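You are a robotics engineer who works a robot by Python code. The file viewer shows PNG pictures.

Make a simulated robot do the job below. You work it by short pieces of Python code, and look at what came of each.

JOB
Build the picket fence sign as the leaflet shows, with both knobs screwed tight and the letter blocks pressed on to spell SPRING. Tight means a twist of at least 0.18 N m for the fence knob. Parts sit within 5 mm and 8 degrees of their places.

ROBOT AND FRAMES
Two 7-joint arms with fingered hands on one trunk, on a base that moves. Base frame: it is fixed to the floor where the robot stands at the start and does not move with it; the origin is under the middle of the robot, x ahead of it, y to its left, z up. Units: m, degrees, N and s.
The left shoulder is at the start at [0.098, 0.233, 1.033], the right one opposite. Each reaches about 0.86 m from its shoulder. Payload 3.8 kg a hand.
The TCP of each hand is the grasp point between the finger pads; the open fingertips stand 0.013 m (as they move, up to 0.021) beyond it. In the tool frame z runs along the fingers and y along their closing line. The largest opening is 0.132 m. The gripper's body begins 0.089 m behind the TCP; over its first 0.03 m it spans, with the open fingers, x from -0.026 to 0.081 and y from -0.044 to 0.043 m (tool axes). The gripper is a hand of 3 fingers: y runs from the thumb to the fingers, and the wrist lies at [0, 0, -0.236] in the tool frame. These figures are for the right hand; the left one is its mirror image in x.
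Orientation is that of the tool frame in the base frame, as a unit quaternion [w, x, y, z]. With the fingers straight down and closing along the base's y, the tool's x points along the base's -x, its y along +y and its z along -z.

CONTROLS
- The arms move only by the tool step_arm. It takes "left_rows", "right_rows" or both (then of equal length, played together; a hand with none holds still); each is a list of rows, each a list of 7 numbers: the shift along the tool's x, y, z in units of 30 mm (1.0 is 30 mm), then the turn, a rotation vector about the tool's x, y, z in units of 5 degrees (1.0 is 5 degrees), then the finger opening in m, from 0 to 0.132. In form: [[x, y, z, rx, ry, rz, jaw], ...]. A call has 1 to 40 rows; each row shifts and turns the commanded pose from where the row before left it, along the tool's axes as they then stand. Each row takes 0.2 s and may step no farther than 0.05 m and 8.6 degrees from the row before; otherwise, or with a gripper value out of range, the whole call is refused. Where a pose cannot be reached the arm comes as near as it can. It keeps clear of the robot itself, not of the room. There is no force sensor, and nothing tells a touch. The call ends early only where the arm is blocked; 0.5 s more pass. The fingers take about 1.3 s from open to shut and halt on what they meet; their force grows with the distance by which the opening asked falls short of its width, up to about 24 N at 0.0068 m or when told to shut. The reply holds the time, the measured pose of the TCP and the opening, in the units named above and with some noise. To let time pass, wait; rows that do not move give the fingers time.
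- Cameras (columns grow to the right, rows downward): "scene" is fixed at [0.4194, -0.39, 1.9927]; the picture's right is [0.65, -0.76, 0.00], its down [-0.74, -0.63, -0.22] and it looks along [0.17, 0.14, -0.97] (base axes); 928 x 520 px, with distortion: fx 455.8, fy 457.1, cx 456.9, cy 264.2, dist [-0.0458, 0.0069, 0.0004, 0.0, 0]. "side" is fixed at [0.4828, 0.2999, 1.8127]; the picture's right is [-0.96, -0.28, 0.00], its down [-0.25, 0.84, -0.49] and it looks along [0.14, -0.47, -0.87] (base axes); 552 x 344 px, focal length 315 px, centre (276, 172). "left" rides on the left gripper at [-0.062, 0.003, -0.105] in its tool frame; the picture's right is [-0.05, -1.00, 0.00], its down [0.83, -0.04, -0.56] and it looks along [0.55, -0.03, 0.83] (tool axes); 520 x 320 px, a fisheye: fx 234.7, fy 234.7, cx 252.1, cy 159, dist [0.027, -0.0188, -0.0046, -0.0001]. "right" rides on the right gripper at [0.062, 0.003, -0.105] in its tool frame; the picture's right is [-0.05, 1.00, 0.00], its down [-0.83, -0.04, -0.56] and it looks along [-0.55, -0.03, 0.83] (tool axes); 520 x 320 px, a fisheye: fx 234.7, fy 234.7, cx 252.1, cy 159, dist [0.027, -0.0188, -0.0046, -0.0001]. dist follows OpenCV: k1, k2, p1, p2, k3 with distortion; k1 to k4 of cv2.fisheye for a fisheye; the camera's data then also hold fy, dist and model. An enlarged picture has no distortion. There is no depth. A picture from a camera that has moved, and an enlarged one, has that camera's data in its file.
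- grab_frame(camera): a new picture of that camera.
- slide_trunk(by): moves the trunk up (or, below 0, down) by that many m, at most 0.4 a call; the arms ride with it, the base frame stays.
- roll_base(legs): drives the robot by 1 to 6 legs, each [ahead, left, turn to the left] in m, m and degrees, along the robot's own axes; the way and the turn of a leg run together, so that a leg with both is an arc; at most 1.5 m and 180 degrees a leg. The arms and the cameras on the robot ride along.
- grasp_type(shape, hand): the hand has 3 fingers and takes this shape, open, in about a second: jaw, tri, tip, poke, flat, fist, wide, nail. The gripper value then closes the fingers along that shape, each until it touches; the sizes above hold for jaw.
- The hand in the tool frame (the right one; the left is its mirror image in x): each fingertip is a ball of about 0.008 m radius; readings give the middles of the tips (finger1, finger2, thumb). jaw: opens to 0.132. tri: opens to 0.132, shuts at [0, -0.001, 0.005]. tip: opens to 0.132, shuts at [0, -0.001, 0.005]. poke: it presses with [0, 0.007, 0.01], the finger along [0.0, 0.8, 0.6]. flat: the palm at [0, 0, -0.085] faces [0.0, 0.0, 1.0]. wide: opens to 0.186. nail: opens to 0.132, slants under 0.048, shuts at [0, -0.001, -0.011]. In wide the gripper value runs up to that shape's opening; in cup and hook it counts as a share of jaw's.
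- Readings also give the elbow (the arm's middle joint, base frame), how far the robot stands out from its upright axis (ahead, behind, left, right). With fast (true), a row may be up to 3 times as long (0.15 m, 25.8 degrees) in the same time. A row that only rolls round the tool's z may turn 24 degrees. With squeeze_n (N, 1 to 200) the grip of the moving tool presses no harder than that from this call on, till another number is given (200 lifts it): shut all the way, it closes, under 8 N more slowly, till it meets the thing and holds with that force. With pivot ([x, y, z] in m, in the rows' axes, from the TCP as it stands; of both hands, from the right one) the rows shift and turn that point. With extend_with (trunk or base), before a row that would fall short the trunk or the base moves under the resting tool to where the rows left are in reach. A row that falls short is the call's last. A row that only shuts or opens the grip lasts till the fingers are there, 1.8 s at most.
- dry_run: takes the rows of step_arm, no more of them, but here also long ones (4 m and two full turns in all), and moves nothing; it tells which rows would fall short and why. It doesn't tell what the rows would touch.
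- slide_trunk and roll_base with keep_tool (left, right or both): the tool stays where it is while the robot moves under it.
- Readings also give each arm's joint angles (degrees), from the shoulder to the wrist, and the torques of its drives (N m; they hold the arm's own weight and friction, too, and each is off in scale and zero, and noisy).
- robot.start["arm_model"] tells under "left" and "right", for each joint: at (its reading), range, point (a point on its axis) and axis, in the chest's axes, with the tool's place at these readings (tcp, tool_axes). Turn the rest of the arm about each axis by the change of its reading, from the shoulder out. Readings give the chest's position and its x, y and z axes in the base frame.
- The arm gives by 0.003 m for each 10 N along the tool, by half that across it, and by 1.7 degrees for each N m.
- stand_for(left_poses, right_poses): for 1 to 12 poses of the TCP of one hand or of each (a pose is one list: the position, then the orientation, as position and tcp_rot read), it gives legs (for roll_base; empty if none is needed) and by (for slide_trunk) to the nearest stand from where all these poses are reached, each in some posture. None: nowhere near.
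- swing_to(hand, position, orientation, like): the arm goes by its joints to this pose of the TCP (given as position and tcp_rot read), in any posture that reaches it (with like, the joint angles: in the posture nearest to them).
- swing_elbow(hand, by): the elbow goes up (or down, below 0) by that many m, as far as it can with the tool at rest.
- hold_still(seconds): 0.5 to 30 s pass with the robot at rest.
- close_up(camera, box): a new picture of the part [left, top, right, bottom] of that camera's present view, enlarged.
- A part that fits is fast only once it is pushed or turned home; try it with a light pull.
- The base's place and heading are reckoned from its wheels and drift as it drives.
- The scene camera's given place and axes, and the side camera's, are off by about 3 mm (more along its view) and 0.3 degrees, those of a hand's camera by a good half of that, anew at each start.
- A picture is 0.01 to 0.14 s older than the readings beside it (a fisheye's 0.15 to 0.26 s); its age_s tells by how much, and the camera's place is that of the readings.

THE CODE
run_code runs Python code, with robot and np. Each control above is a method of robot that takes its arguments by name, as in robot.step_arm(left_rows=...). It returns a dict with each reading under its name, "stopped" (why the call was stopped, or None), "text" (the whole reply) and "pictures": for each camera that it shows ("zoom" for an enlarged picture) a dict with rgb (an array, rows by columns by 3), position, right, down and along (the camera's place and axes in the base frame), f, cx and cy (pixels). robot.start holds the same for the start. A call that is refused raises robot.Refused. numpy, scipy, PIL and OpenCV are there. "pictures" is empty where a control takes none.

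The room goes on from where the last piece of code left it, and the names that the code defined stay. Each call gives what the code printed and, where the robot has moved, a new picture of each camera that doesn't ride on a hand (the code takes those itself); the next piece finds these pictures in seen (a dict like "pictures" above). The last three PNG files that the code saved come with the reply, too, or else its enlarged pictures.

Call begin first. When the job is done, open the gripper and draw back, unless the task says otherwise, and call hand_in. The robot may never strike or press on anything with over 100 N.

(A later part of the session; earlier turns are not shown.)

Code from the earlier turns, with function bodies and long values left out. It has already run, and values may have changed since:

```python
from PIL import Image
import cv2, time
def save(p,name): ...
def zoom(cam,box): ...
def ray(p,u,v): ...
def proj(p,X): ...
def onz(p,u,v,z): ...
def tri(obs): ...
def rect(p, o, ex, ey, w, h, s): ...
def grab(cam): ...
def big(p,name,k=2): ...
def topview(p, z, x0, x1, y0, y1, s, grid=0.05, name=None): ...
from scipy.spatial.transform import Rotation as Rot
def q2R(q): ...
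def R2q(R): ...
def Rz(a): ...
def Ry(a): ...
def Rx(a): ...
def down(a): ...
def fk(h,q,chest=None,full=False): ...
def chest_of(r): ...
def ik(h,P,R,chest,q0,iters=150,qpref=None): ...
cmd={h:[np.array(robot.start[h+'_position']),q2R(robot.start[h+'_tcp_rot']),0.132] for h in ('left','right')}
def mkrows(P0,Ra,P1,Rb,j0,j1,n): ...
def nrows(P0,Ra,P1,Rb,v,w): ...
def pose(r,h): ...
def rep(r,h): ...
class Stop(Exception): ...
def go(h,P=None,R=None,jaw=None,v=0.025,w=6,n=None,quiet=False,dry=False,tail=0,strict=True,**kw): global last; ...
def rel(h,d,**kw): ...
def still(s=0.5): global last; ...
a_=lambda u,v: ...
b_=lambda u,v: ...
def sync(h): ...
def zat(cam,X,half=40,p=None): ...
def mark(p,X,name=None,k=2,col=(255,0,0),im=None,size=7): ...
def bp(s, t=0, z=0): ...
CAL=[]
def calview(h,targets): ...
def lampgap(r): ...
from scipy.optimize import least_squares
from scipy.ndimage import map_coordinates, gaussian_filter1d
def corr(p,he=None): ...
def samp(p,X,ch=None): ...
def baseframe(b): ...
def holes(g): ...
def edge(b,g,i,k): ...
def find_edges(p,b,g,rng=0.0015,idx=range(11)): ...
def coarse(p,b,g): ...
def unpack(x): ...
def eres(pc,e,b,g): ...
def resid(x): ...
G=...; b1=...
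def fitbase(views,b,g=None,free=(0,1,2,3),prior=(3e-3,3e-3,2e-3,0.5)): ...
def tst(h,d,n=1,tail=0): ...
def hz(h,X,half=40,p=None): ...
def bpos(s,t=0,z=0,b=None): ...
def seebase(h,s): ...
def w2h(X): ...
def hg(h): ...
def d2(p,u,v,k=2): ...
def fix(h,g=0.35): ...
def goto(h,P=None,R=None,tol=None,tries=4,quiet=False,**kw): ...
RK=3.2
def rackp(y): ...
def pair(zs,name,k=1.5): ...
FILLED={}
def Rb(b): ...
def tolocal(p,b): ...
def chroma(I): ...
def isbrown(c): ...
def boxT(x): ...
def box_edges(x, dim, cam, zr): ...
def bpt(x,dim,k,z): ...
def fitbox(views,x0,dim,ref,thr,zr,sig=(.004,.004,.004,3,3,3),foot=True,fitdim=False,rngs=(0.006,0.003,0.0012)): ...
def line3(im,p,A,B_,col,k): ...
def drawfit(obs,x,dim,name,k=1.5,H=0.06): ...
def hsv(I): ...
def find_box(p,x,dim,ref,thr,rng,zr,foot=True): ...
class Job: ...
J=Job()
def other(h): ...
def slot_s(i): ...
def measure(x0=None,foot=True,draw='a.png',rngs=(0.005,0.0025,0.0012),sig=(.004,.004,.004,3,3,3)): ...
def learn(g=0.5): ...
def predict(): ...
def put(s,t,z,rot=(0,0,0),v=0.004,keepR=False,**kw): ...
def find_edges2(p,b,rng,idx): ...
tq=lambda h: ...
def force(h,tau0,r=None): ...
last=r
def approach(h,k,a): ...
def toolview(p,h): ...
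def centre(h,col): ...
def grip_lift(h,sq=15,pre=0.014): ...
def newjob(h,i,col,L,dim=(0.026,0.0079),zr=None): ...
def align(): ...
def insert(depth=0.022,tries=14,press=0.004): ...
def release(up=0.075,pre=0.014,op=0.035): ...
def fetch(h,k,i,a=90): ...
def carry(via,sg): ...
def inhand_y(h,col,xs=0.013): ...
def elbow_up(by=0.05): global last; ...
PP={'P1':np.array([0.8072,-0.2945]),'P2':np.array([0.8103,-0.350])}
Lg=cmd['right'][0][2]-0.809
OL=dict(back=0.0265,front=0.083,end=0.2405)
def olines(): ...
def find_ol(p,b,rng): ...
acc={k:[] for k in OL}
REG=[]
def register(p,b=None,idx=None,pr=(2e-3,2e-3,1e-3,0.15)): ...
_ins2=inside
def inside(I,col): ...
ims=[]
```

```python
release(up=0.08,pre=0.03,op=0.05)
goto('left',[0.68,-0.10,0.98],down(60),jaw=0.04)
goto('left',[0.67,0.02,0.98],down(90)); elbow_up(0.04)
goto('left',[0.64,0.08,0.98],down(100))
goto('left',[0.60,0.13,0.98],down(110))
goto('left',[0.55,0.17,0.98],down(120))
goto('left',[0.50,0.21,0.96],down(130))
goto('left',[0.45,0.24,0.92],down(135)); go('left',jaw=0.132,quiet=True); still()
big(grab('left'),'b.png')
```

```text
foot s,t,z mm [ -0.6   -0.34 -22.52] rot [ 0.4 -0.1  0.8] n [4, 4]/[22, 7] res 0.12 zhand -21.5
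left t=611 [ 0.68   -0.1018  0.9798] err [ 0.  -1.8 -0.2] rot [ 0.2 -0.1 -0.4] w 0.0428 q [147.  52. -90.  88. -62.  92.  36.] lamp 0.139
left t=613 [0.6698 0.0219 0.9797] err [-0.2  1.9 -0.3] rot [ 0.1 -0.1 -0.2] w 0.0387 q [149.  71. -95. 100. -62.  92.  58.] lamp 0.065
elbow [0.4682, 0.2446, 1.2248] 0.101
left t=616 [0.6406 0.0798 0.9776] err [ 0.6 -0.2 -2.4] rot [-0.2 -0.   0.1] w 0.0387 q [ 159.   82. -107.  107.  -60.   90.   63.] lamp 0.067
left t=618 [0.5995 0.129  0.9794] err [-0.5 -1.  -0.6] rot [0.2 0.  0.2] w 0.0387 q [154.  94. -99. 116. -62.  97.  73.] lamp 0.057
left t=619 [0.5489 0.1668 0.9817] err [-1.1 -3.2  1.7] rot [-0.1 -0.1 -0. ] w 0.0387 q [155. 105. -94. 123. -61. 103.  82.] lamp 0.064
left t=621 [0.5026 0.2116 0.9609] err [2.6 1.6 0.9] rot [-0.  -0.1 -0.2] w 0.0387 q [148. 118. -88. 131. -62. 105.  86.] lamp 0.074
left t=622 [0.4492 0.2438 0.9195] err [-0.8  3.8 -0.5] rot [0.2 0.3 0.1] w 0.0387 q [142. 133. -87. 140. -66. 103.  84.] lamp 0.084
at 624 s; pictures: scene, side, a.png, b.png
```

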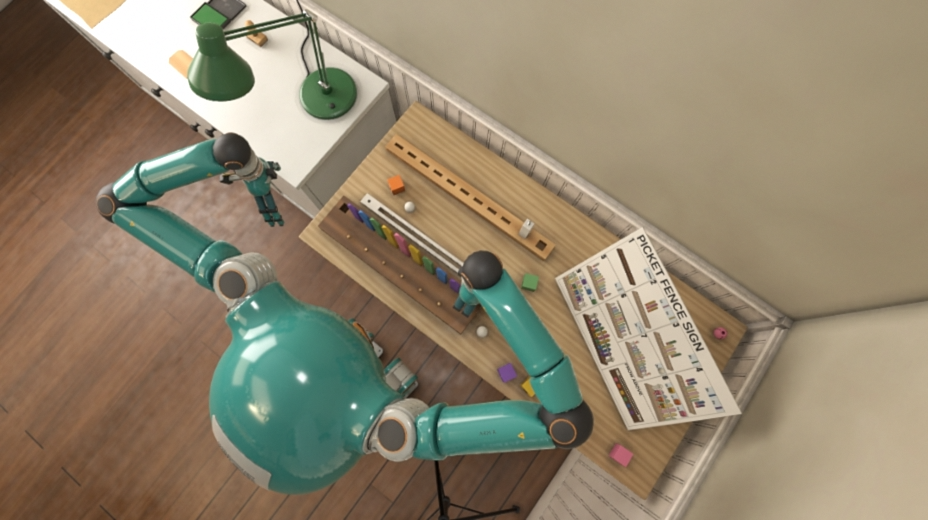

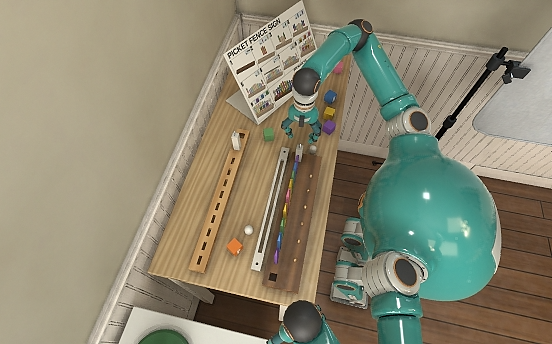

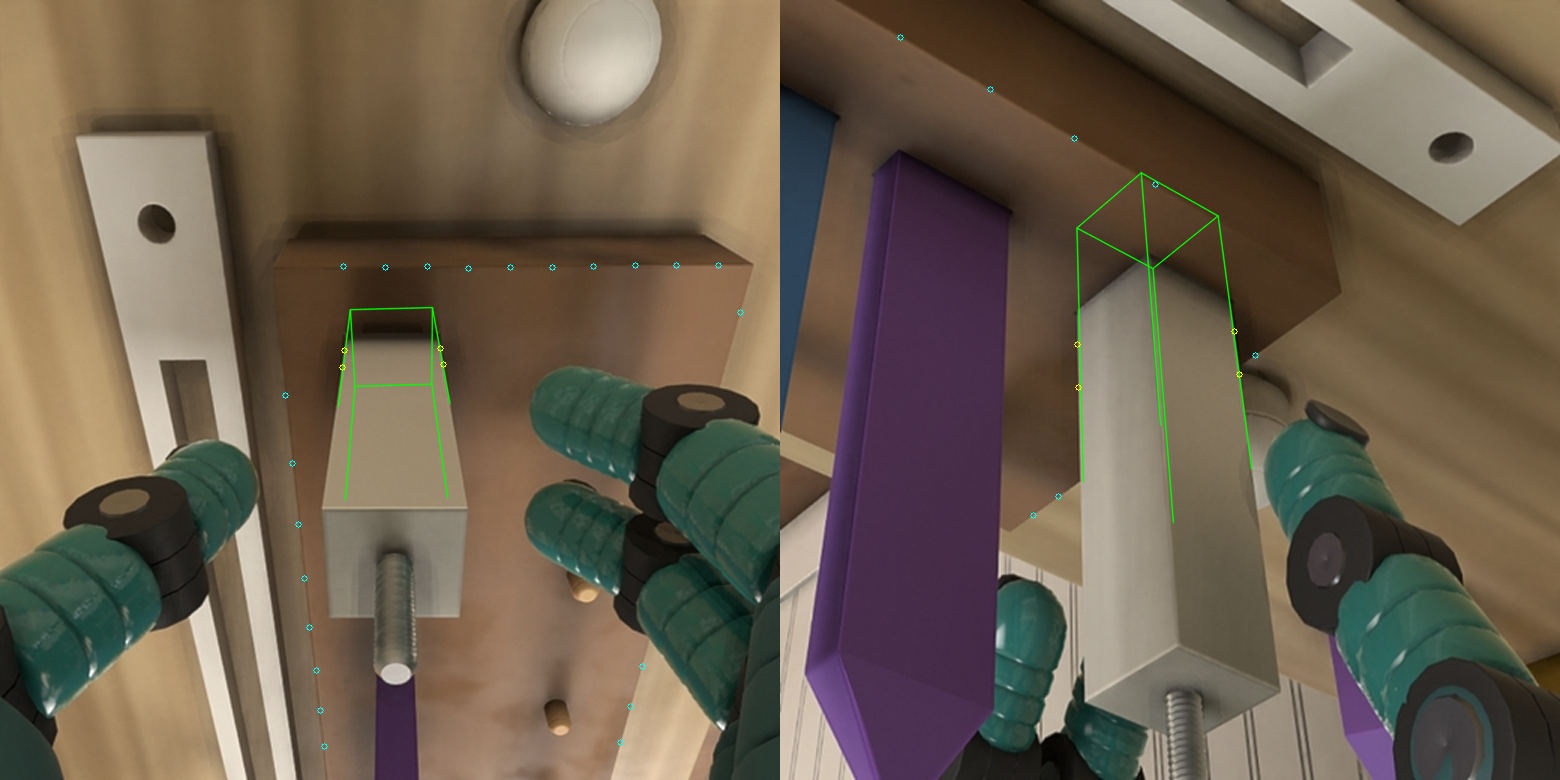

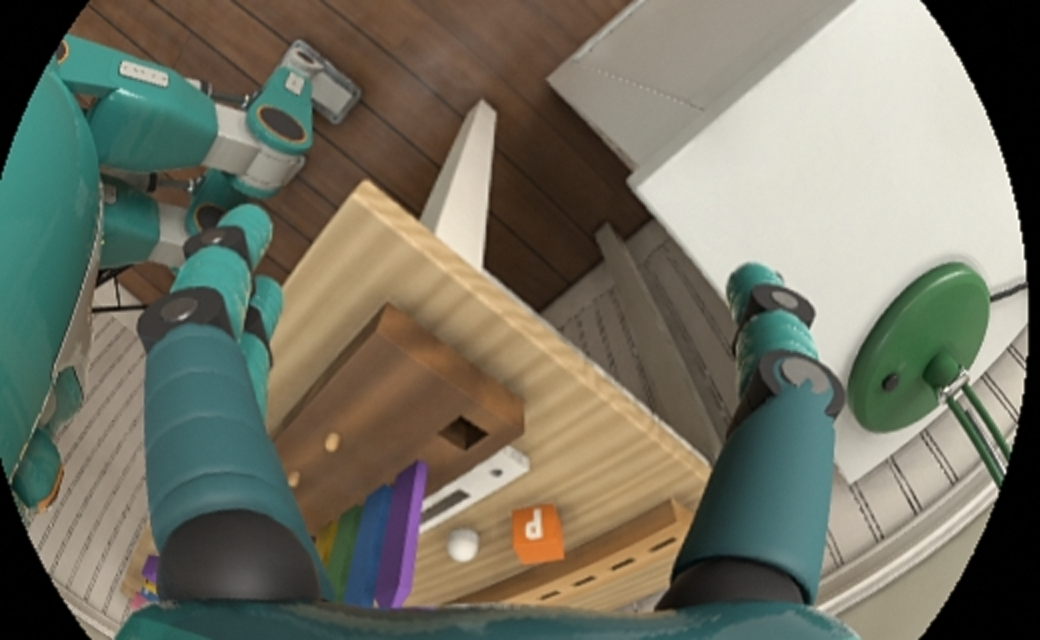

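```python
goto('right',[0.70,-0.30,0.975],down(180))
goto('right',[0.74,-0.295,0.965],down(RK+270))
print(go('right',bpos(-0.214,0,0.06),down(b1[3]+270),dry=True))
goto('right',[*PP['P1'],0.955])
z=hz('right',[*PP['P1'],0.9],45); mark(z,[[*PP[k],zz] for k in ('P1',) for zz in (0.903,0.925)],'b.png');
```

```text
right t=628 [ 0.7004 -0.3     0.9758] err [0.4 0.  0.8] rot [-0.  -0.1  0.1] w 0.0486 q [132.  63. -72.  90. -72. 104. -30.] lamp 0.083
right t=632 [ 0.7398 -0.2949  0.9664] err [-0.2  0.1  1.4] rot [0.1 0.1 0.2] w 0.0486 q [ 131.   57.  -71.   80.  -76.  105. -130.] lamp 0.083
every row is in reach
right fingertips at the last pose, as now bent (base frame): [[0.581, 0.138, 0.885], [0.583, 0.114, 0.885], [0.515, 0.122, 0.887]]
right t=634 [ 0.8083 -0.2923  0.9534] err [ 1.4  1.1 -1.6] rot [0.1 0.1 0.1] w 0.0486 q [ 131.   47.  -74.   57.  -82.  104. -143.] lamp 0.084
at 633 s; pictures: scene, side, b.png
```

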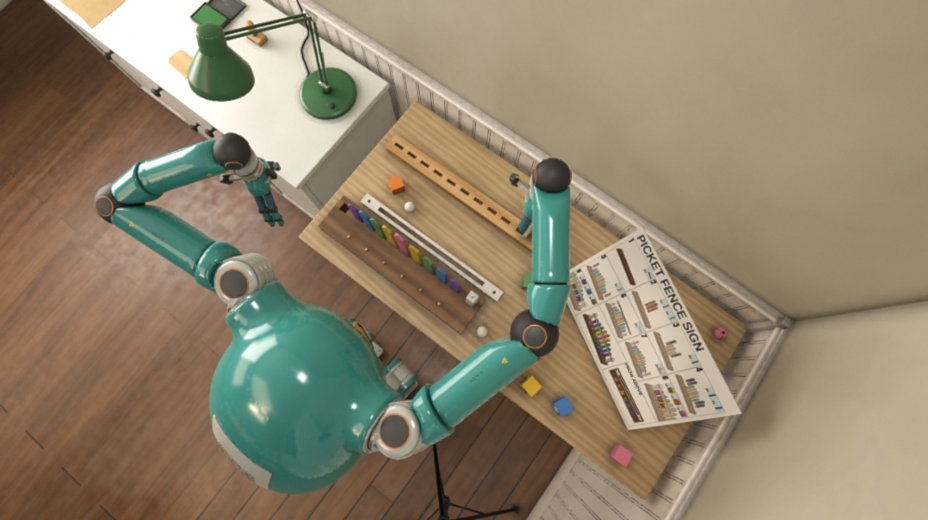

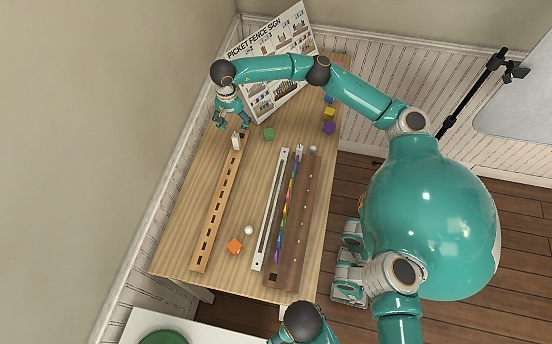

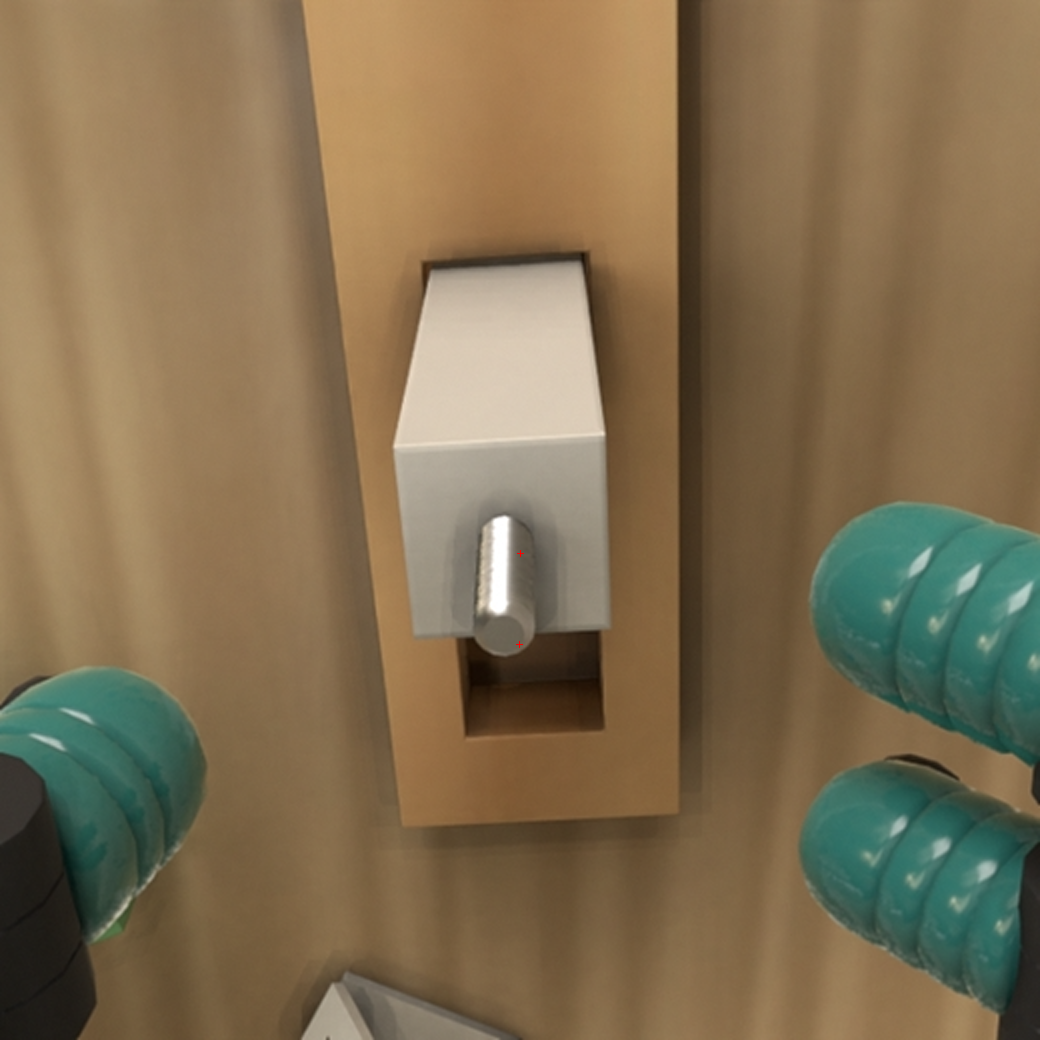

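```python
c=np.array([onz(*d2(z,u,v),0.903) for u,v in [(394,447),(605,434),(611,628),(414,638)]]); print(c.mean(0),PP['P1'])
PP['P1']=c.mean(0)[:2]
goto('right',[*PP['P1'],0.888],tol=0.0014,v=0.012)
z0=hz('right',cmd['right'][0],60)
Lg=cmd['right'][0][2]-0.808; grip_lift('right',sq=15,pre=0.03)
z1=hz('right',cmd['right'][0],60); pair([z0,z1],'b.png')
newjob('right',0,'white',Lg,dim=(0.022,0.022)); J.L=Lg; J.half=(70,36); J.off[1]=-0.0005
goto('right',[0.72,-0.25,J.L+0.875],v=0.018)
goto('right',[0.64,0.0,J.L+0.875],v=0.02)
goto('right',[0.615,0.09,J.L+0.87],v=0.02)
goto('right',[0.58,0.127,J.L+0.865],down(b1[3]+270),v=0.015)
put(-0.003,0,0.02,v=0.01); measure(rngs=(0.006,0.003,0.0012));
```

```text
[ 0.8054 -0.2919  0.903 ] [ 0.8069 -0.2934]
right t=639 [ 0.8041 -0.292   0.8881] err [-1.3 -0.1  0.1] rot [0.  0.  0.1] w 0.0486 q [ 124.   49.  -74.   64.  -83.   97. -140.] lamp 0.084
gripped 0.0174 0.0174 [ 0.5  0.1 -0.5] [[0.0116, 0.0161, 0.0052], [-0.0118, 0.0171, 0.0056], [-0.0001, -0.0175, 0.0036]]
right t=647 [ 0.721  -0.2512  0.9534] err [ 1.  -1.2 -1.6] rot [ 0.   0.  -0.2] w 0.0174 q [ 131.   54.  -72.   84.  -76.  102. -122.] lamp 0.084
right t=651 [0.6394 0.0013 0.9539] err [-0.6  1.3 -1.1] rot [ 0.   0.  -0.1] w 0.0174 q [ 141.   17.  -73.   63.  -74.   99. -105.] lamp 0.083
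right t=653 [0.614  0.0887 0.9474] err [-1.  -1.3 -2.6] rot [ 0.   0.  -0.1] w 0.0174 q [ 147.   -2.  -73.   38.  -75.  100. -110.] lamp 0.083
right t=654 [0.5799 0.1262 0.9469] err [-0.1 -0.8  1.9] rot [-0.3 -0.2 -0.1] w 0.0166 q [ 151.  -12.  -72.   25.  -74.  101. -113.] lamp 0.084
foot s,t,z mm [-5.39  6.71 22.72] rot [ 1.2 -0.2 -0.3] n [16, 14]/[14, 18] res 0.05
at 656 s; pictures: scene, side, b.png, a.png
```

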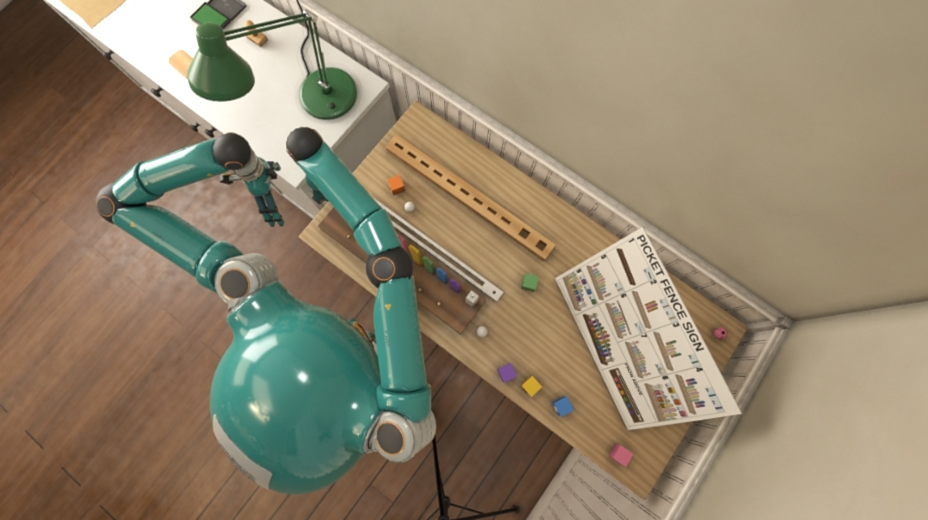

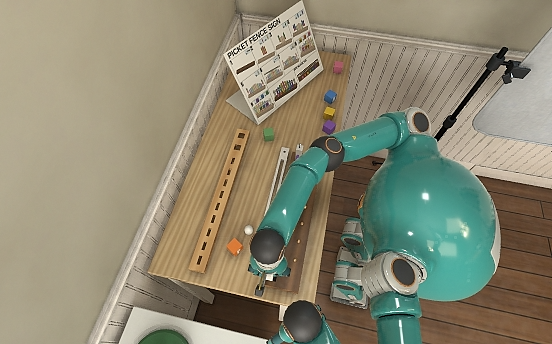

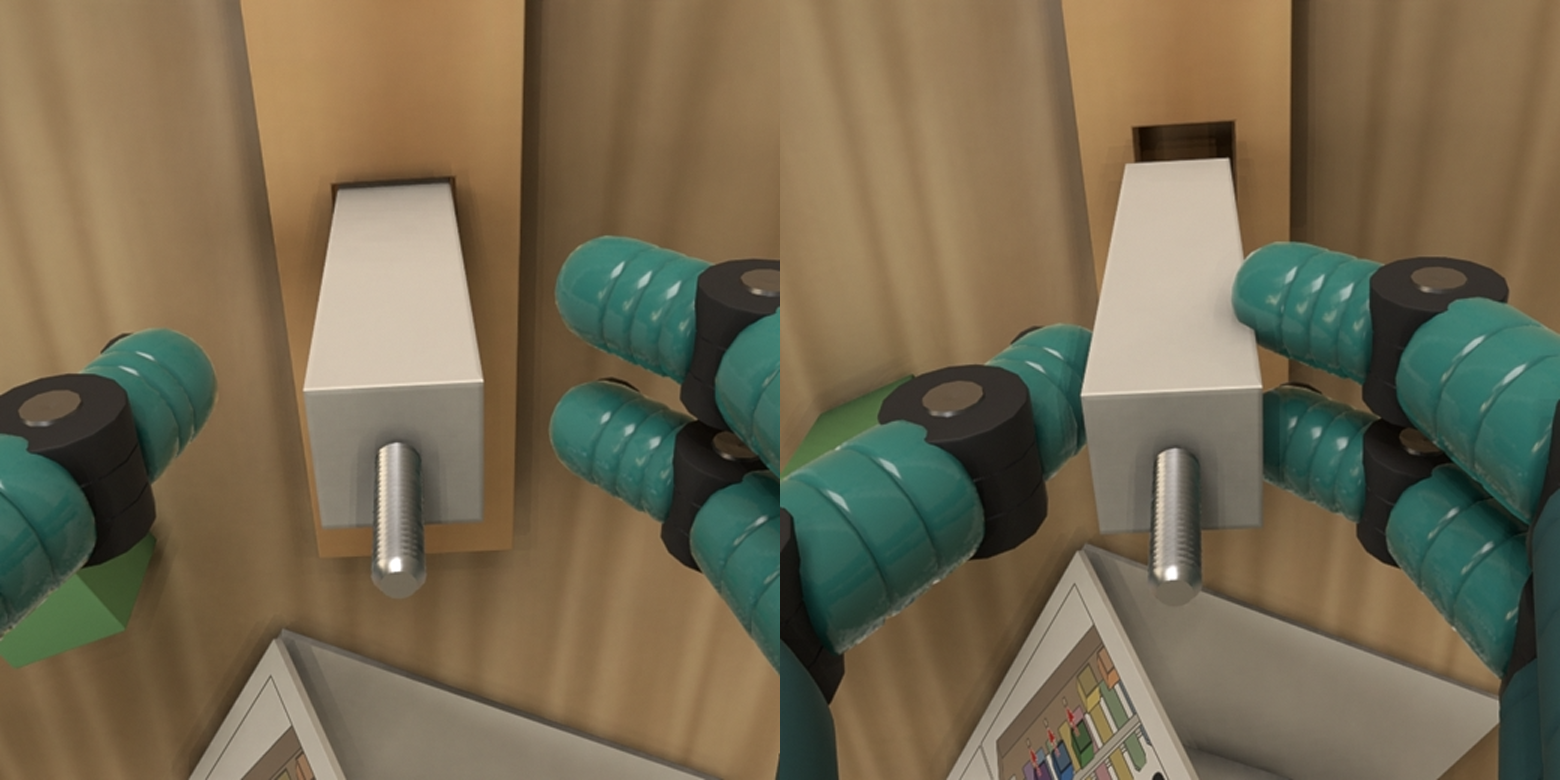

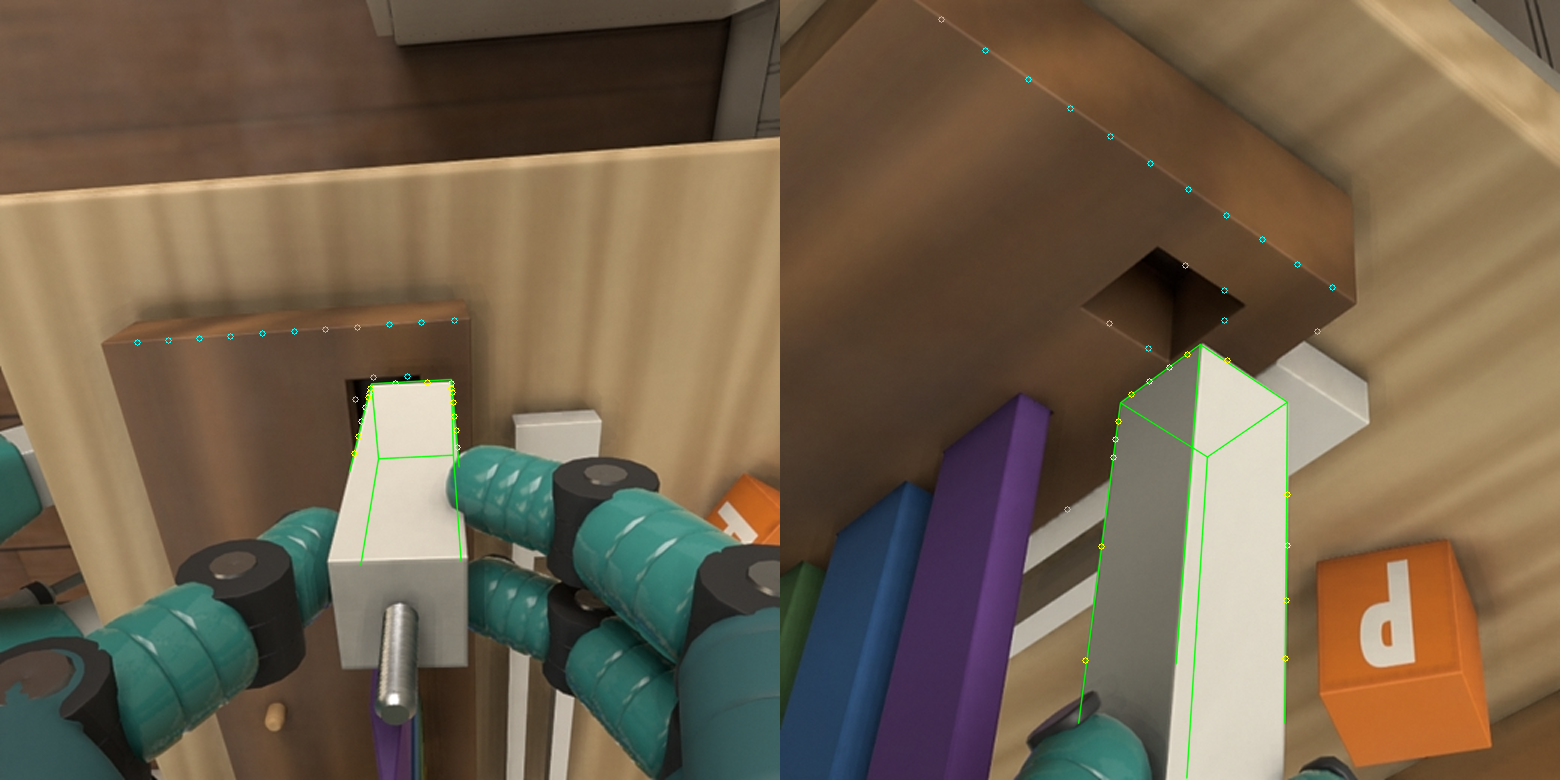

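```python
rep(last,'right'); print(last['text'])
Rl=Rb(b1); print(J.tcp, J.vs[0]['b']-b1, J.vs[1]['b']-b1)
print(go('right',cmd['right'][0]+[-0.008,-0.003,-0.04],dry=True))
```

```text
right t=655.8 [0.5524 0.1287 0.9312] err mm [ 2.9  2.2 -0.5] deg [-0.08 -0.08 -0.23] w 0.0166 q [148.1, -7.0, -72.1, 41.8, -74.1, 97.5, -101.4] el [ 0.48 -0.16  1.12] 
clock: 655.8
left_position: [0.4492, 0.2438, 0.9195]
left_tcp_rot: [-0.001, 0.924, -0.382, -0.003]
left_gripper_width: 0.1318
left_shape: jaw
left_fingertips: [[-0.012, 0.0739, 0.0054], [0.0119, 0.0734, 0.005], [0.0001, -0.0746, 0.0037]]
left_joint angles: [139.5, 133.3, -84.3, 139.5, -65.1, 102.9, 83.2]
left_joint torques: [1.63, -3.73, 3.85, -2.37, -0.19, 0.02, -0.09]
left_elbow: [0.203, 0.3974, 1.0789]
right_position: [0.5524, 0.1287, 0.9312]
right_tcp_rot: [0.001, 0.688, 0.726, 0.0]
right_gripper_width: 0.0166
right_shape: jaw
right_fingertips: [[0.0116, 0.0161, 0.0052], [-0.0119, 0.0153, 0.0053], [-0.0003, -0.0175, 0.0048]]
right_joint angles: [148.1, -7.0, -72.1, 41.8, -74.1, 97.5, -101.4]
right_joint torques: [8.92, 6.64, 6.57, -2.29, -0.02, -0.08, 0.01]
right_elbow: [0.4799, -0.1605, 1.121]
trunk travel left (down, up): [-0.321, 0.161]
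robot x, y, heading: [0.1711, -0.1471, -0.3]
stands out: [0.442, 0.285, 0.621, 0.316]
chest position: [0.2197, -0.1493, 1.0196]
chest axes: [[0.8545, -0.0048, -0.5193], [0.0056, 1.0, 0.0], [0.5193, -0.0029, 0.8546]]
[-0.2207  0.0049  0.0998] [-0.0008 -0.0016 -0.0003  0.1306] [-0.0021 -0.0041 -0.0014 -0.0399]
every row is in reach
right fingertips at the last pose, as now bent (base frame): [[0.558, 0.137, 0.887], [0.559, 0.114, 0.887], [0.526, 0.124, 0.888]]
at 656 s; pictures: scene, side
```

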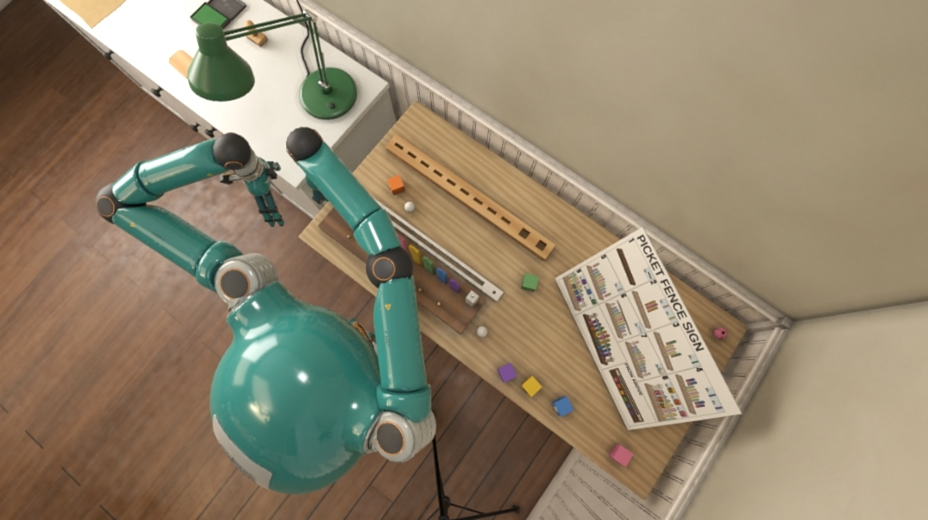

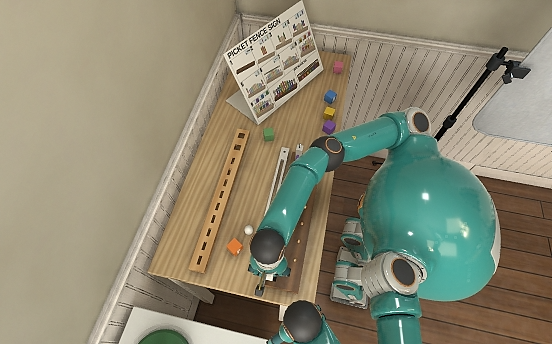

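```python
align(); print(J.inh[0]); insert(depth=0.022); release(up=0.08,pre=0.03,op=0.05)
```

```text
foot s,t,z mm [ 0.1  -3.83  9.03] rot [ 0.4 -0.2  0.8] n [16, 15]/[13, 13] res 0.04 zhand 11.4
foot s,t,z mm [ 0.07 -0.66  2.52] rot [ 0.1  0.4 -2.9] n [14, 15]/[13, 13] res 0.10 zhand 1.9
[-0.0005  0.0015  0.0788]
foot s,t,z mm [ 1.46  2.63 -3.38] rot [ -1.4   2.2 -17. ] n [11, 9]/[12, 13] res 0.14 zhand -1.4
  try 0 F [-0.5 -0.  -3.8]
foot s,t,z mm [0.52 0.21 6.14] rot [ -2.9   2.8 -17.7] n [16, 14]/[12, 13] res 0.12 zhand 4.3
foot s,t,z mm [3.44 1.81 3.26] rot [ -2.2   1.6 -10.3] n [14, 15]/[15, 13] res 0.22 zhand 5.3
foot s,t,z mm [ 0.55 -0.   -3.44] rot [ 1.4 -2.2 -9.1] n [11, 8]/[12, 13] res 0.06 zhand -0.4
  try 1 F [ 0.2 -0.7 -5.7]
foot s,t,z mm [-1.64 -1.2   6.95] rot [ -1.3   0.8 -10.4] n [16, 15]/[13, 13] res 0.04 zhand 2.4
foot s,t,z mm [-0.24 -2.89  7.24] rot [-4.3  2.  -4.1] n [16, 15]/[14, 13] res 0.45 zhand 6.8
foot s,t,z mm [ 0.78  0.69 -3.52] rot [ 3.9 -2.1  4.1] n [10, 10]/[12, 13] res 0.12 zhand 1.3
  try 2 F [ 0.6  0.5 -5.5]
foot s,t,z mm [ 0.7  -0.38  5.29] rot [-0.3  2.3 -9.7] n [17, 16]/[12, 13] res 0.16 zhand 4.4
foot s,t,z mm [ 0.35 -2.93  6.4 ] rot [-0.3 -1.7 -4.7] n [15, 17]/[13, 13] res 0.05 zhand 5.6
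foot s,t,z mm [-5.59 -8.47 -1.28] rot [-13.3  15.8   2.4] n [7, 9]/[11, 11] res 0.07 zhand -0.7
  try 3 F [ 0.5  0.7 -5.5]
foot s,t,z mm [-0.35 -2.44  5.39] rot [-1.  -0.5 -4.4] n [15, 15]/[13, 13] res 0.05 zhand 4.3
foot s,t,z mm [0.48 0.3  3.51] rot [-0.8  0.3 -2.4] n [15, 15]/[13, 13] res 0.09 zhand 4.4
foot s,t,z mm [-5.27 -5.19 -1.59] rot [-10.1  16.8   3.4] n [7, 7]/[13, 13] res 0.07 zhand 2.5
  try 4 F [  1.7  -0.2 -11. ]
foot s,t,z mm [1.12 0.29 4.62] rot [ 0.   0.6 -2.4] n [14, 14]/[13, 13] res 0.07 zhand 5.8
foot s,t,z mm [ 0.24 -0.83  4.99] rot [ 0.1 -0.6 -0.9] n [14, 15]/[13, 13] res 0.06 zhand 6.1
foot s,t,z mm [-2.96 -3.1  -2.14] rot [-10.5  16.7   2.2] n [9, 7]/[13, 13] res 0.12 zhand -1.2
  try 5 F [  1.7   1.3 -11.5]
foot s,t,z mm [ 1.22 -0.9   5.  ] rot [-1.6  1.6 -0.1] n [12, 14]/[13, 0] res 0.11 zhand 2.2
foot s,t,z mm [ 1.33 -1.61  4.23] rot [-6.4 -1.  -0.5] n [13, 13]/[13, 0] res 0.20 zhand 4.4
foot s,t,z mm [-6.78 -4.43 -1.52] rot [-11.5  18.6   4.6] n [9, 7]/[11, 13] res 0.08 zhand -0.1
  try 6 F [  1.9   2.  -10.4]
foot s,t,z mm [ 1.18 -0.04  4.53] rot [-3.5 -1.5 -0.8] n [15, 9]/[1, 13] res 0.09 zhand 4.3
foot s,t,z mm [-2.99 -1.08  3.26] rot [ 1.8  1.6 -0.2] n [15, 15]/[11, 11] res 0.05 zhand 4.0
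foot s,t,z mm [-6.84 -4.76 -2.59] rot [-15.7  24.3   2.6] n [10, 7]/[11, 11] res 0.20 zhand -2.5
  try 7 F [ 1.3 -0.4 -5.1]
foot s,t,z mm [-4.03 -2.74  9.4 ] rot [-6.9  8.4  2.3] n [15, 12]/[11, 13] res 0.36 zhand 1.3
foot s,t,z mm [-1.3   3.04  4.77] rot [ 4.6 -0.3 -1.7] n [15, 14]/[13, 13] res 0.08 zhand 9.0
foot s,t,z mm [-6.15 -1.9  -1.49] rot [-5.9 21.4  6.1] n [8, 6]/[11, 12] res 0.21 zhand 0.2
  try 8 F [ 1.5  0.9 -9.1]
foot s,t,z mm [-4.64 -3.66  8.99] rot [-2.7  3.8  0.7] n [13, 13]/[10, 13] res 0.51 zhand 2.9
foot s,t,z mm [0.06 1.76 1.65] rot [-2.1  5.3 -0.1] n [15, 14]/[13, 13] res 0.22 zhand 8.2
foot s,t,z mm [ 1.93  2.67 -4.08] rot [ -6.6  18.4 -10.3] n [7, 7]/[13, 1] res 0.05 zhand -1.7
  try 9 F [  2.1   1.6 -10.2]
foot s,t,z mm [ 1.76 -0.72  4.68] rot [-1.6  0.5 -0.6] n [12, 12]/[12, 0] res 0.15 zhand 2.0
foot s,t,z mm [15.12  8.37 -0.09] rot [ -0.2 -11.7   1.1] n [5, 2]/[23, 0] res 0.05 zhand 5.9
foot s,t,z mm [ 1.06  1.15 -4.03] rot [-5.3 13.5 -7.3] n [9, 6]/[11, 0] res 0.05 zhand -2.9
  try 10 F [ 1.3  1.  -8.6]
foot s,t,z mm [-2.34 -1.26  6.63] rot [ 0.3 -3.  -0.8] n [13, 11]/[10, 0] res 0.13 zhand -1.9
foot s,t,z mm [-1.29 -0.3   5.52] rot [ 0.2 -0.2 -1.5] n [12, 12]/[10, 0] res 0.13 zhand 6.5
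foot s,t,z mm [ 1.13  3.24 -3.22] rot [  8.9  -2.  -10.7] n [7, 6]/[11, 0] res 0.19 zhand -0.8
  try 11 F [-0.2  0.7 -3.4]
foot s,t,z mm [-3.04 -2.85  9.94] rot [-2.2  2.2 -1.9] n [13, 10]/[10, 0] res 0.07 zhand 5.1
foot s,t,z mm [ 0.27 -0.45  5.74] rot [-1.9  0.2 -1.3] n [11, 11]/[11, 0] res 0.09 zhand 9.2
foot s,t,z mm [ 3.25 -0.25 -4.18] rot [-3.8  1.6 -3. ] n [6, 4]/[10, 0] res 0.50 zhand -2.4
  try 12 F [ 0.2  0.5 -4.5]
foot s,t,z mm [-0.2  -1.81  6.93] rot [-4.2  2.9 -0.7] n [11, 11]/[11, 0] res 0.07 zhand 2.5
foot s,t,z mm [ 0.24 -0.12  4.99] rot [-3.1  6.   1.6] n [10, 11]/[11, 0] res 0.19 zhand 6.3
foot s,t,z mm [-2.34  1.1  -2.99] rot [-8.3 16.3 -6.8] n [7, 5]/[11, 1] res 0.28 zhand 1.2
  try 13 F [ 0.4  1.2 -7.4]
foot s,t,z mm [-0.26  0.55  3.95] rot [-1.4  4.4  0.6] n [10, 11]/[11, 0] res 0.10 zhand 3.5
foot s,t,z mm [-2.98 -1.44  9.19] rot [ 1.3 -0.9 -0.7] n [12, 10]/[10, 0] res 0.13 zhand 3.6
Traceback (most recent call last):
  File "code64", line 2, in <module>
    align(); print(J.inh[0]); insert(depth=0.022); release(up=0.08,pre=0.03,op=0.05)
                              ~~~~~~^^^^^^^^^^^^^
  File "code42", line 13, in insert
    else: raise Stop('not in')
          ^^^^^^^^^^^^^^^^^^^^
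Stop: not in
at 720 s; pictures: scene, side, a.png
```

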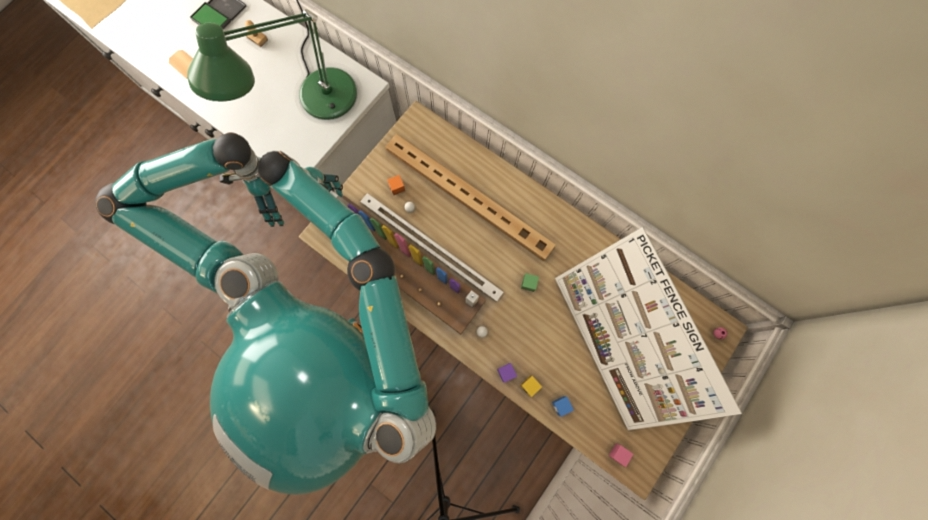

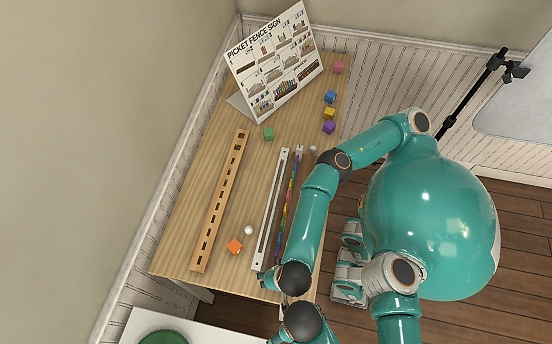

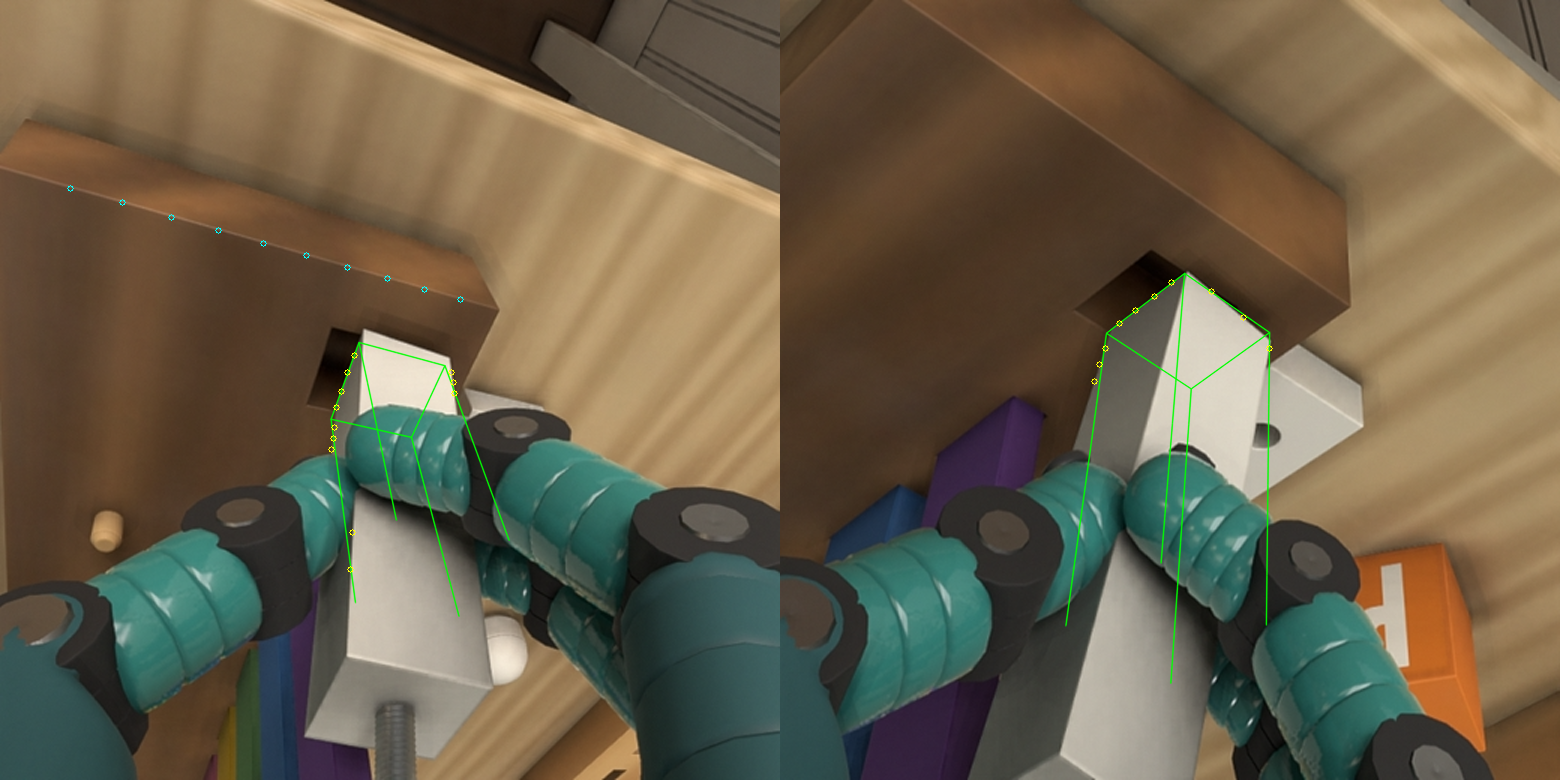

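```python
r=still(); print(r['text']); P,R=pose(r,'right'); print(R, np.degrees(Rot.from_matrix(R@down(b1[3]+270).T).as_rotvec()))
zr=hz('right',bpos(-0.214,0,0.04),85); zl=hz('left',bpos(-0.214,0,0.04),60); big(zr,'a.png'); big(zl,'b.png'); big(grab('left'),'c.png')
```

```text
clock: 720.1
left_position: [0.4492, 0.2438, 0.9195]
left_tcp_rot: [-0.001, 0.924, -0.382, -0.003]
left_gripper_width: 0.1318
left_shape: jaw
left_fingertips: [[-0.012, 0.0739, 0.0054], [0.0119, 0.0734, 0.005], [0.0001, -0.0746, 0.0037]]
left_joint angles: [139.5, 133.3, -84.3, 139.5, -65.1, 102.9, 83.2]
left_joint torques: [1.83, -3.32, 4.16, -2.69, -0.19, -0.06, -0.09]
left_elbow: [0.203, 0.3974, 1.0789]
right_position: [0.5361, 0.1323, 0.8933]
right_tcp_rot: [0.135, 0.524, 0.841, 0.003]
right_gripper_width: 0.011
right_shape: jaw
right_fingertips: [[0.0118, 0.001, -0.0001], [-0.0112, 0.0144, 0.0032], [0.0005, -0.0104, 0.0027]]
right_joint angles: [150.3, -13.6, -77.9, 45.1, -81.9, 97.9, -117.0]
right_joint torques: [7.73, 7.87, 6.54, -2.8, -0.23, 0.07, 0.04]
right_elbow: [0.4542, -0.1317, 1.111]
trunk travel left (down, up): [-0.321, 0.161]
robot x, y, heading: [0.1711, -0.1471, -0.3]
stands out: [0.419, 0.285, 0.621, 0.315]
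chest position: [0.2187, -0.1492, 1.02]
chest axes: [[0.8545, -0.0048, -0.5194], [0.0056, 1.0, 0.0], [0.5194, -0.0029, 0.8546]]
[[-0.4145  0.8805  0.2302]
 [ 0.8821  0.4509 -0.1364]
 [-0.2239  0.1465 -0.9635]] [-10.4684 -11.5972  22.6971]
at 720 s; pictures: scene, side, a.png, b.png, c.png
```

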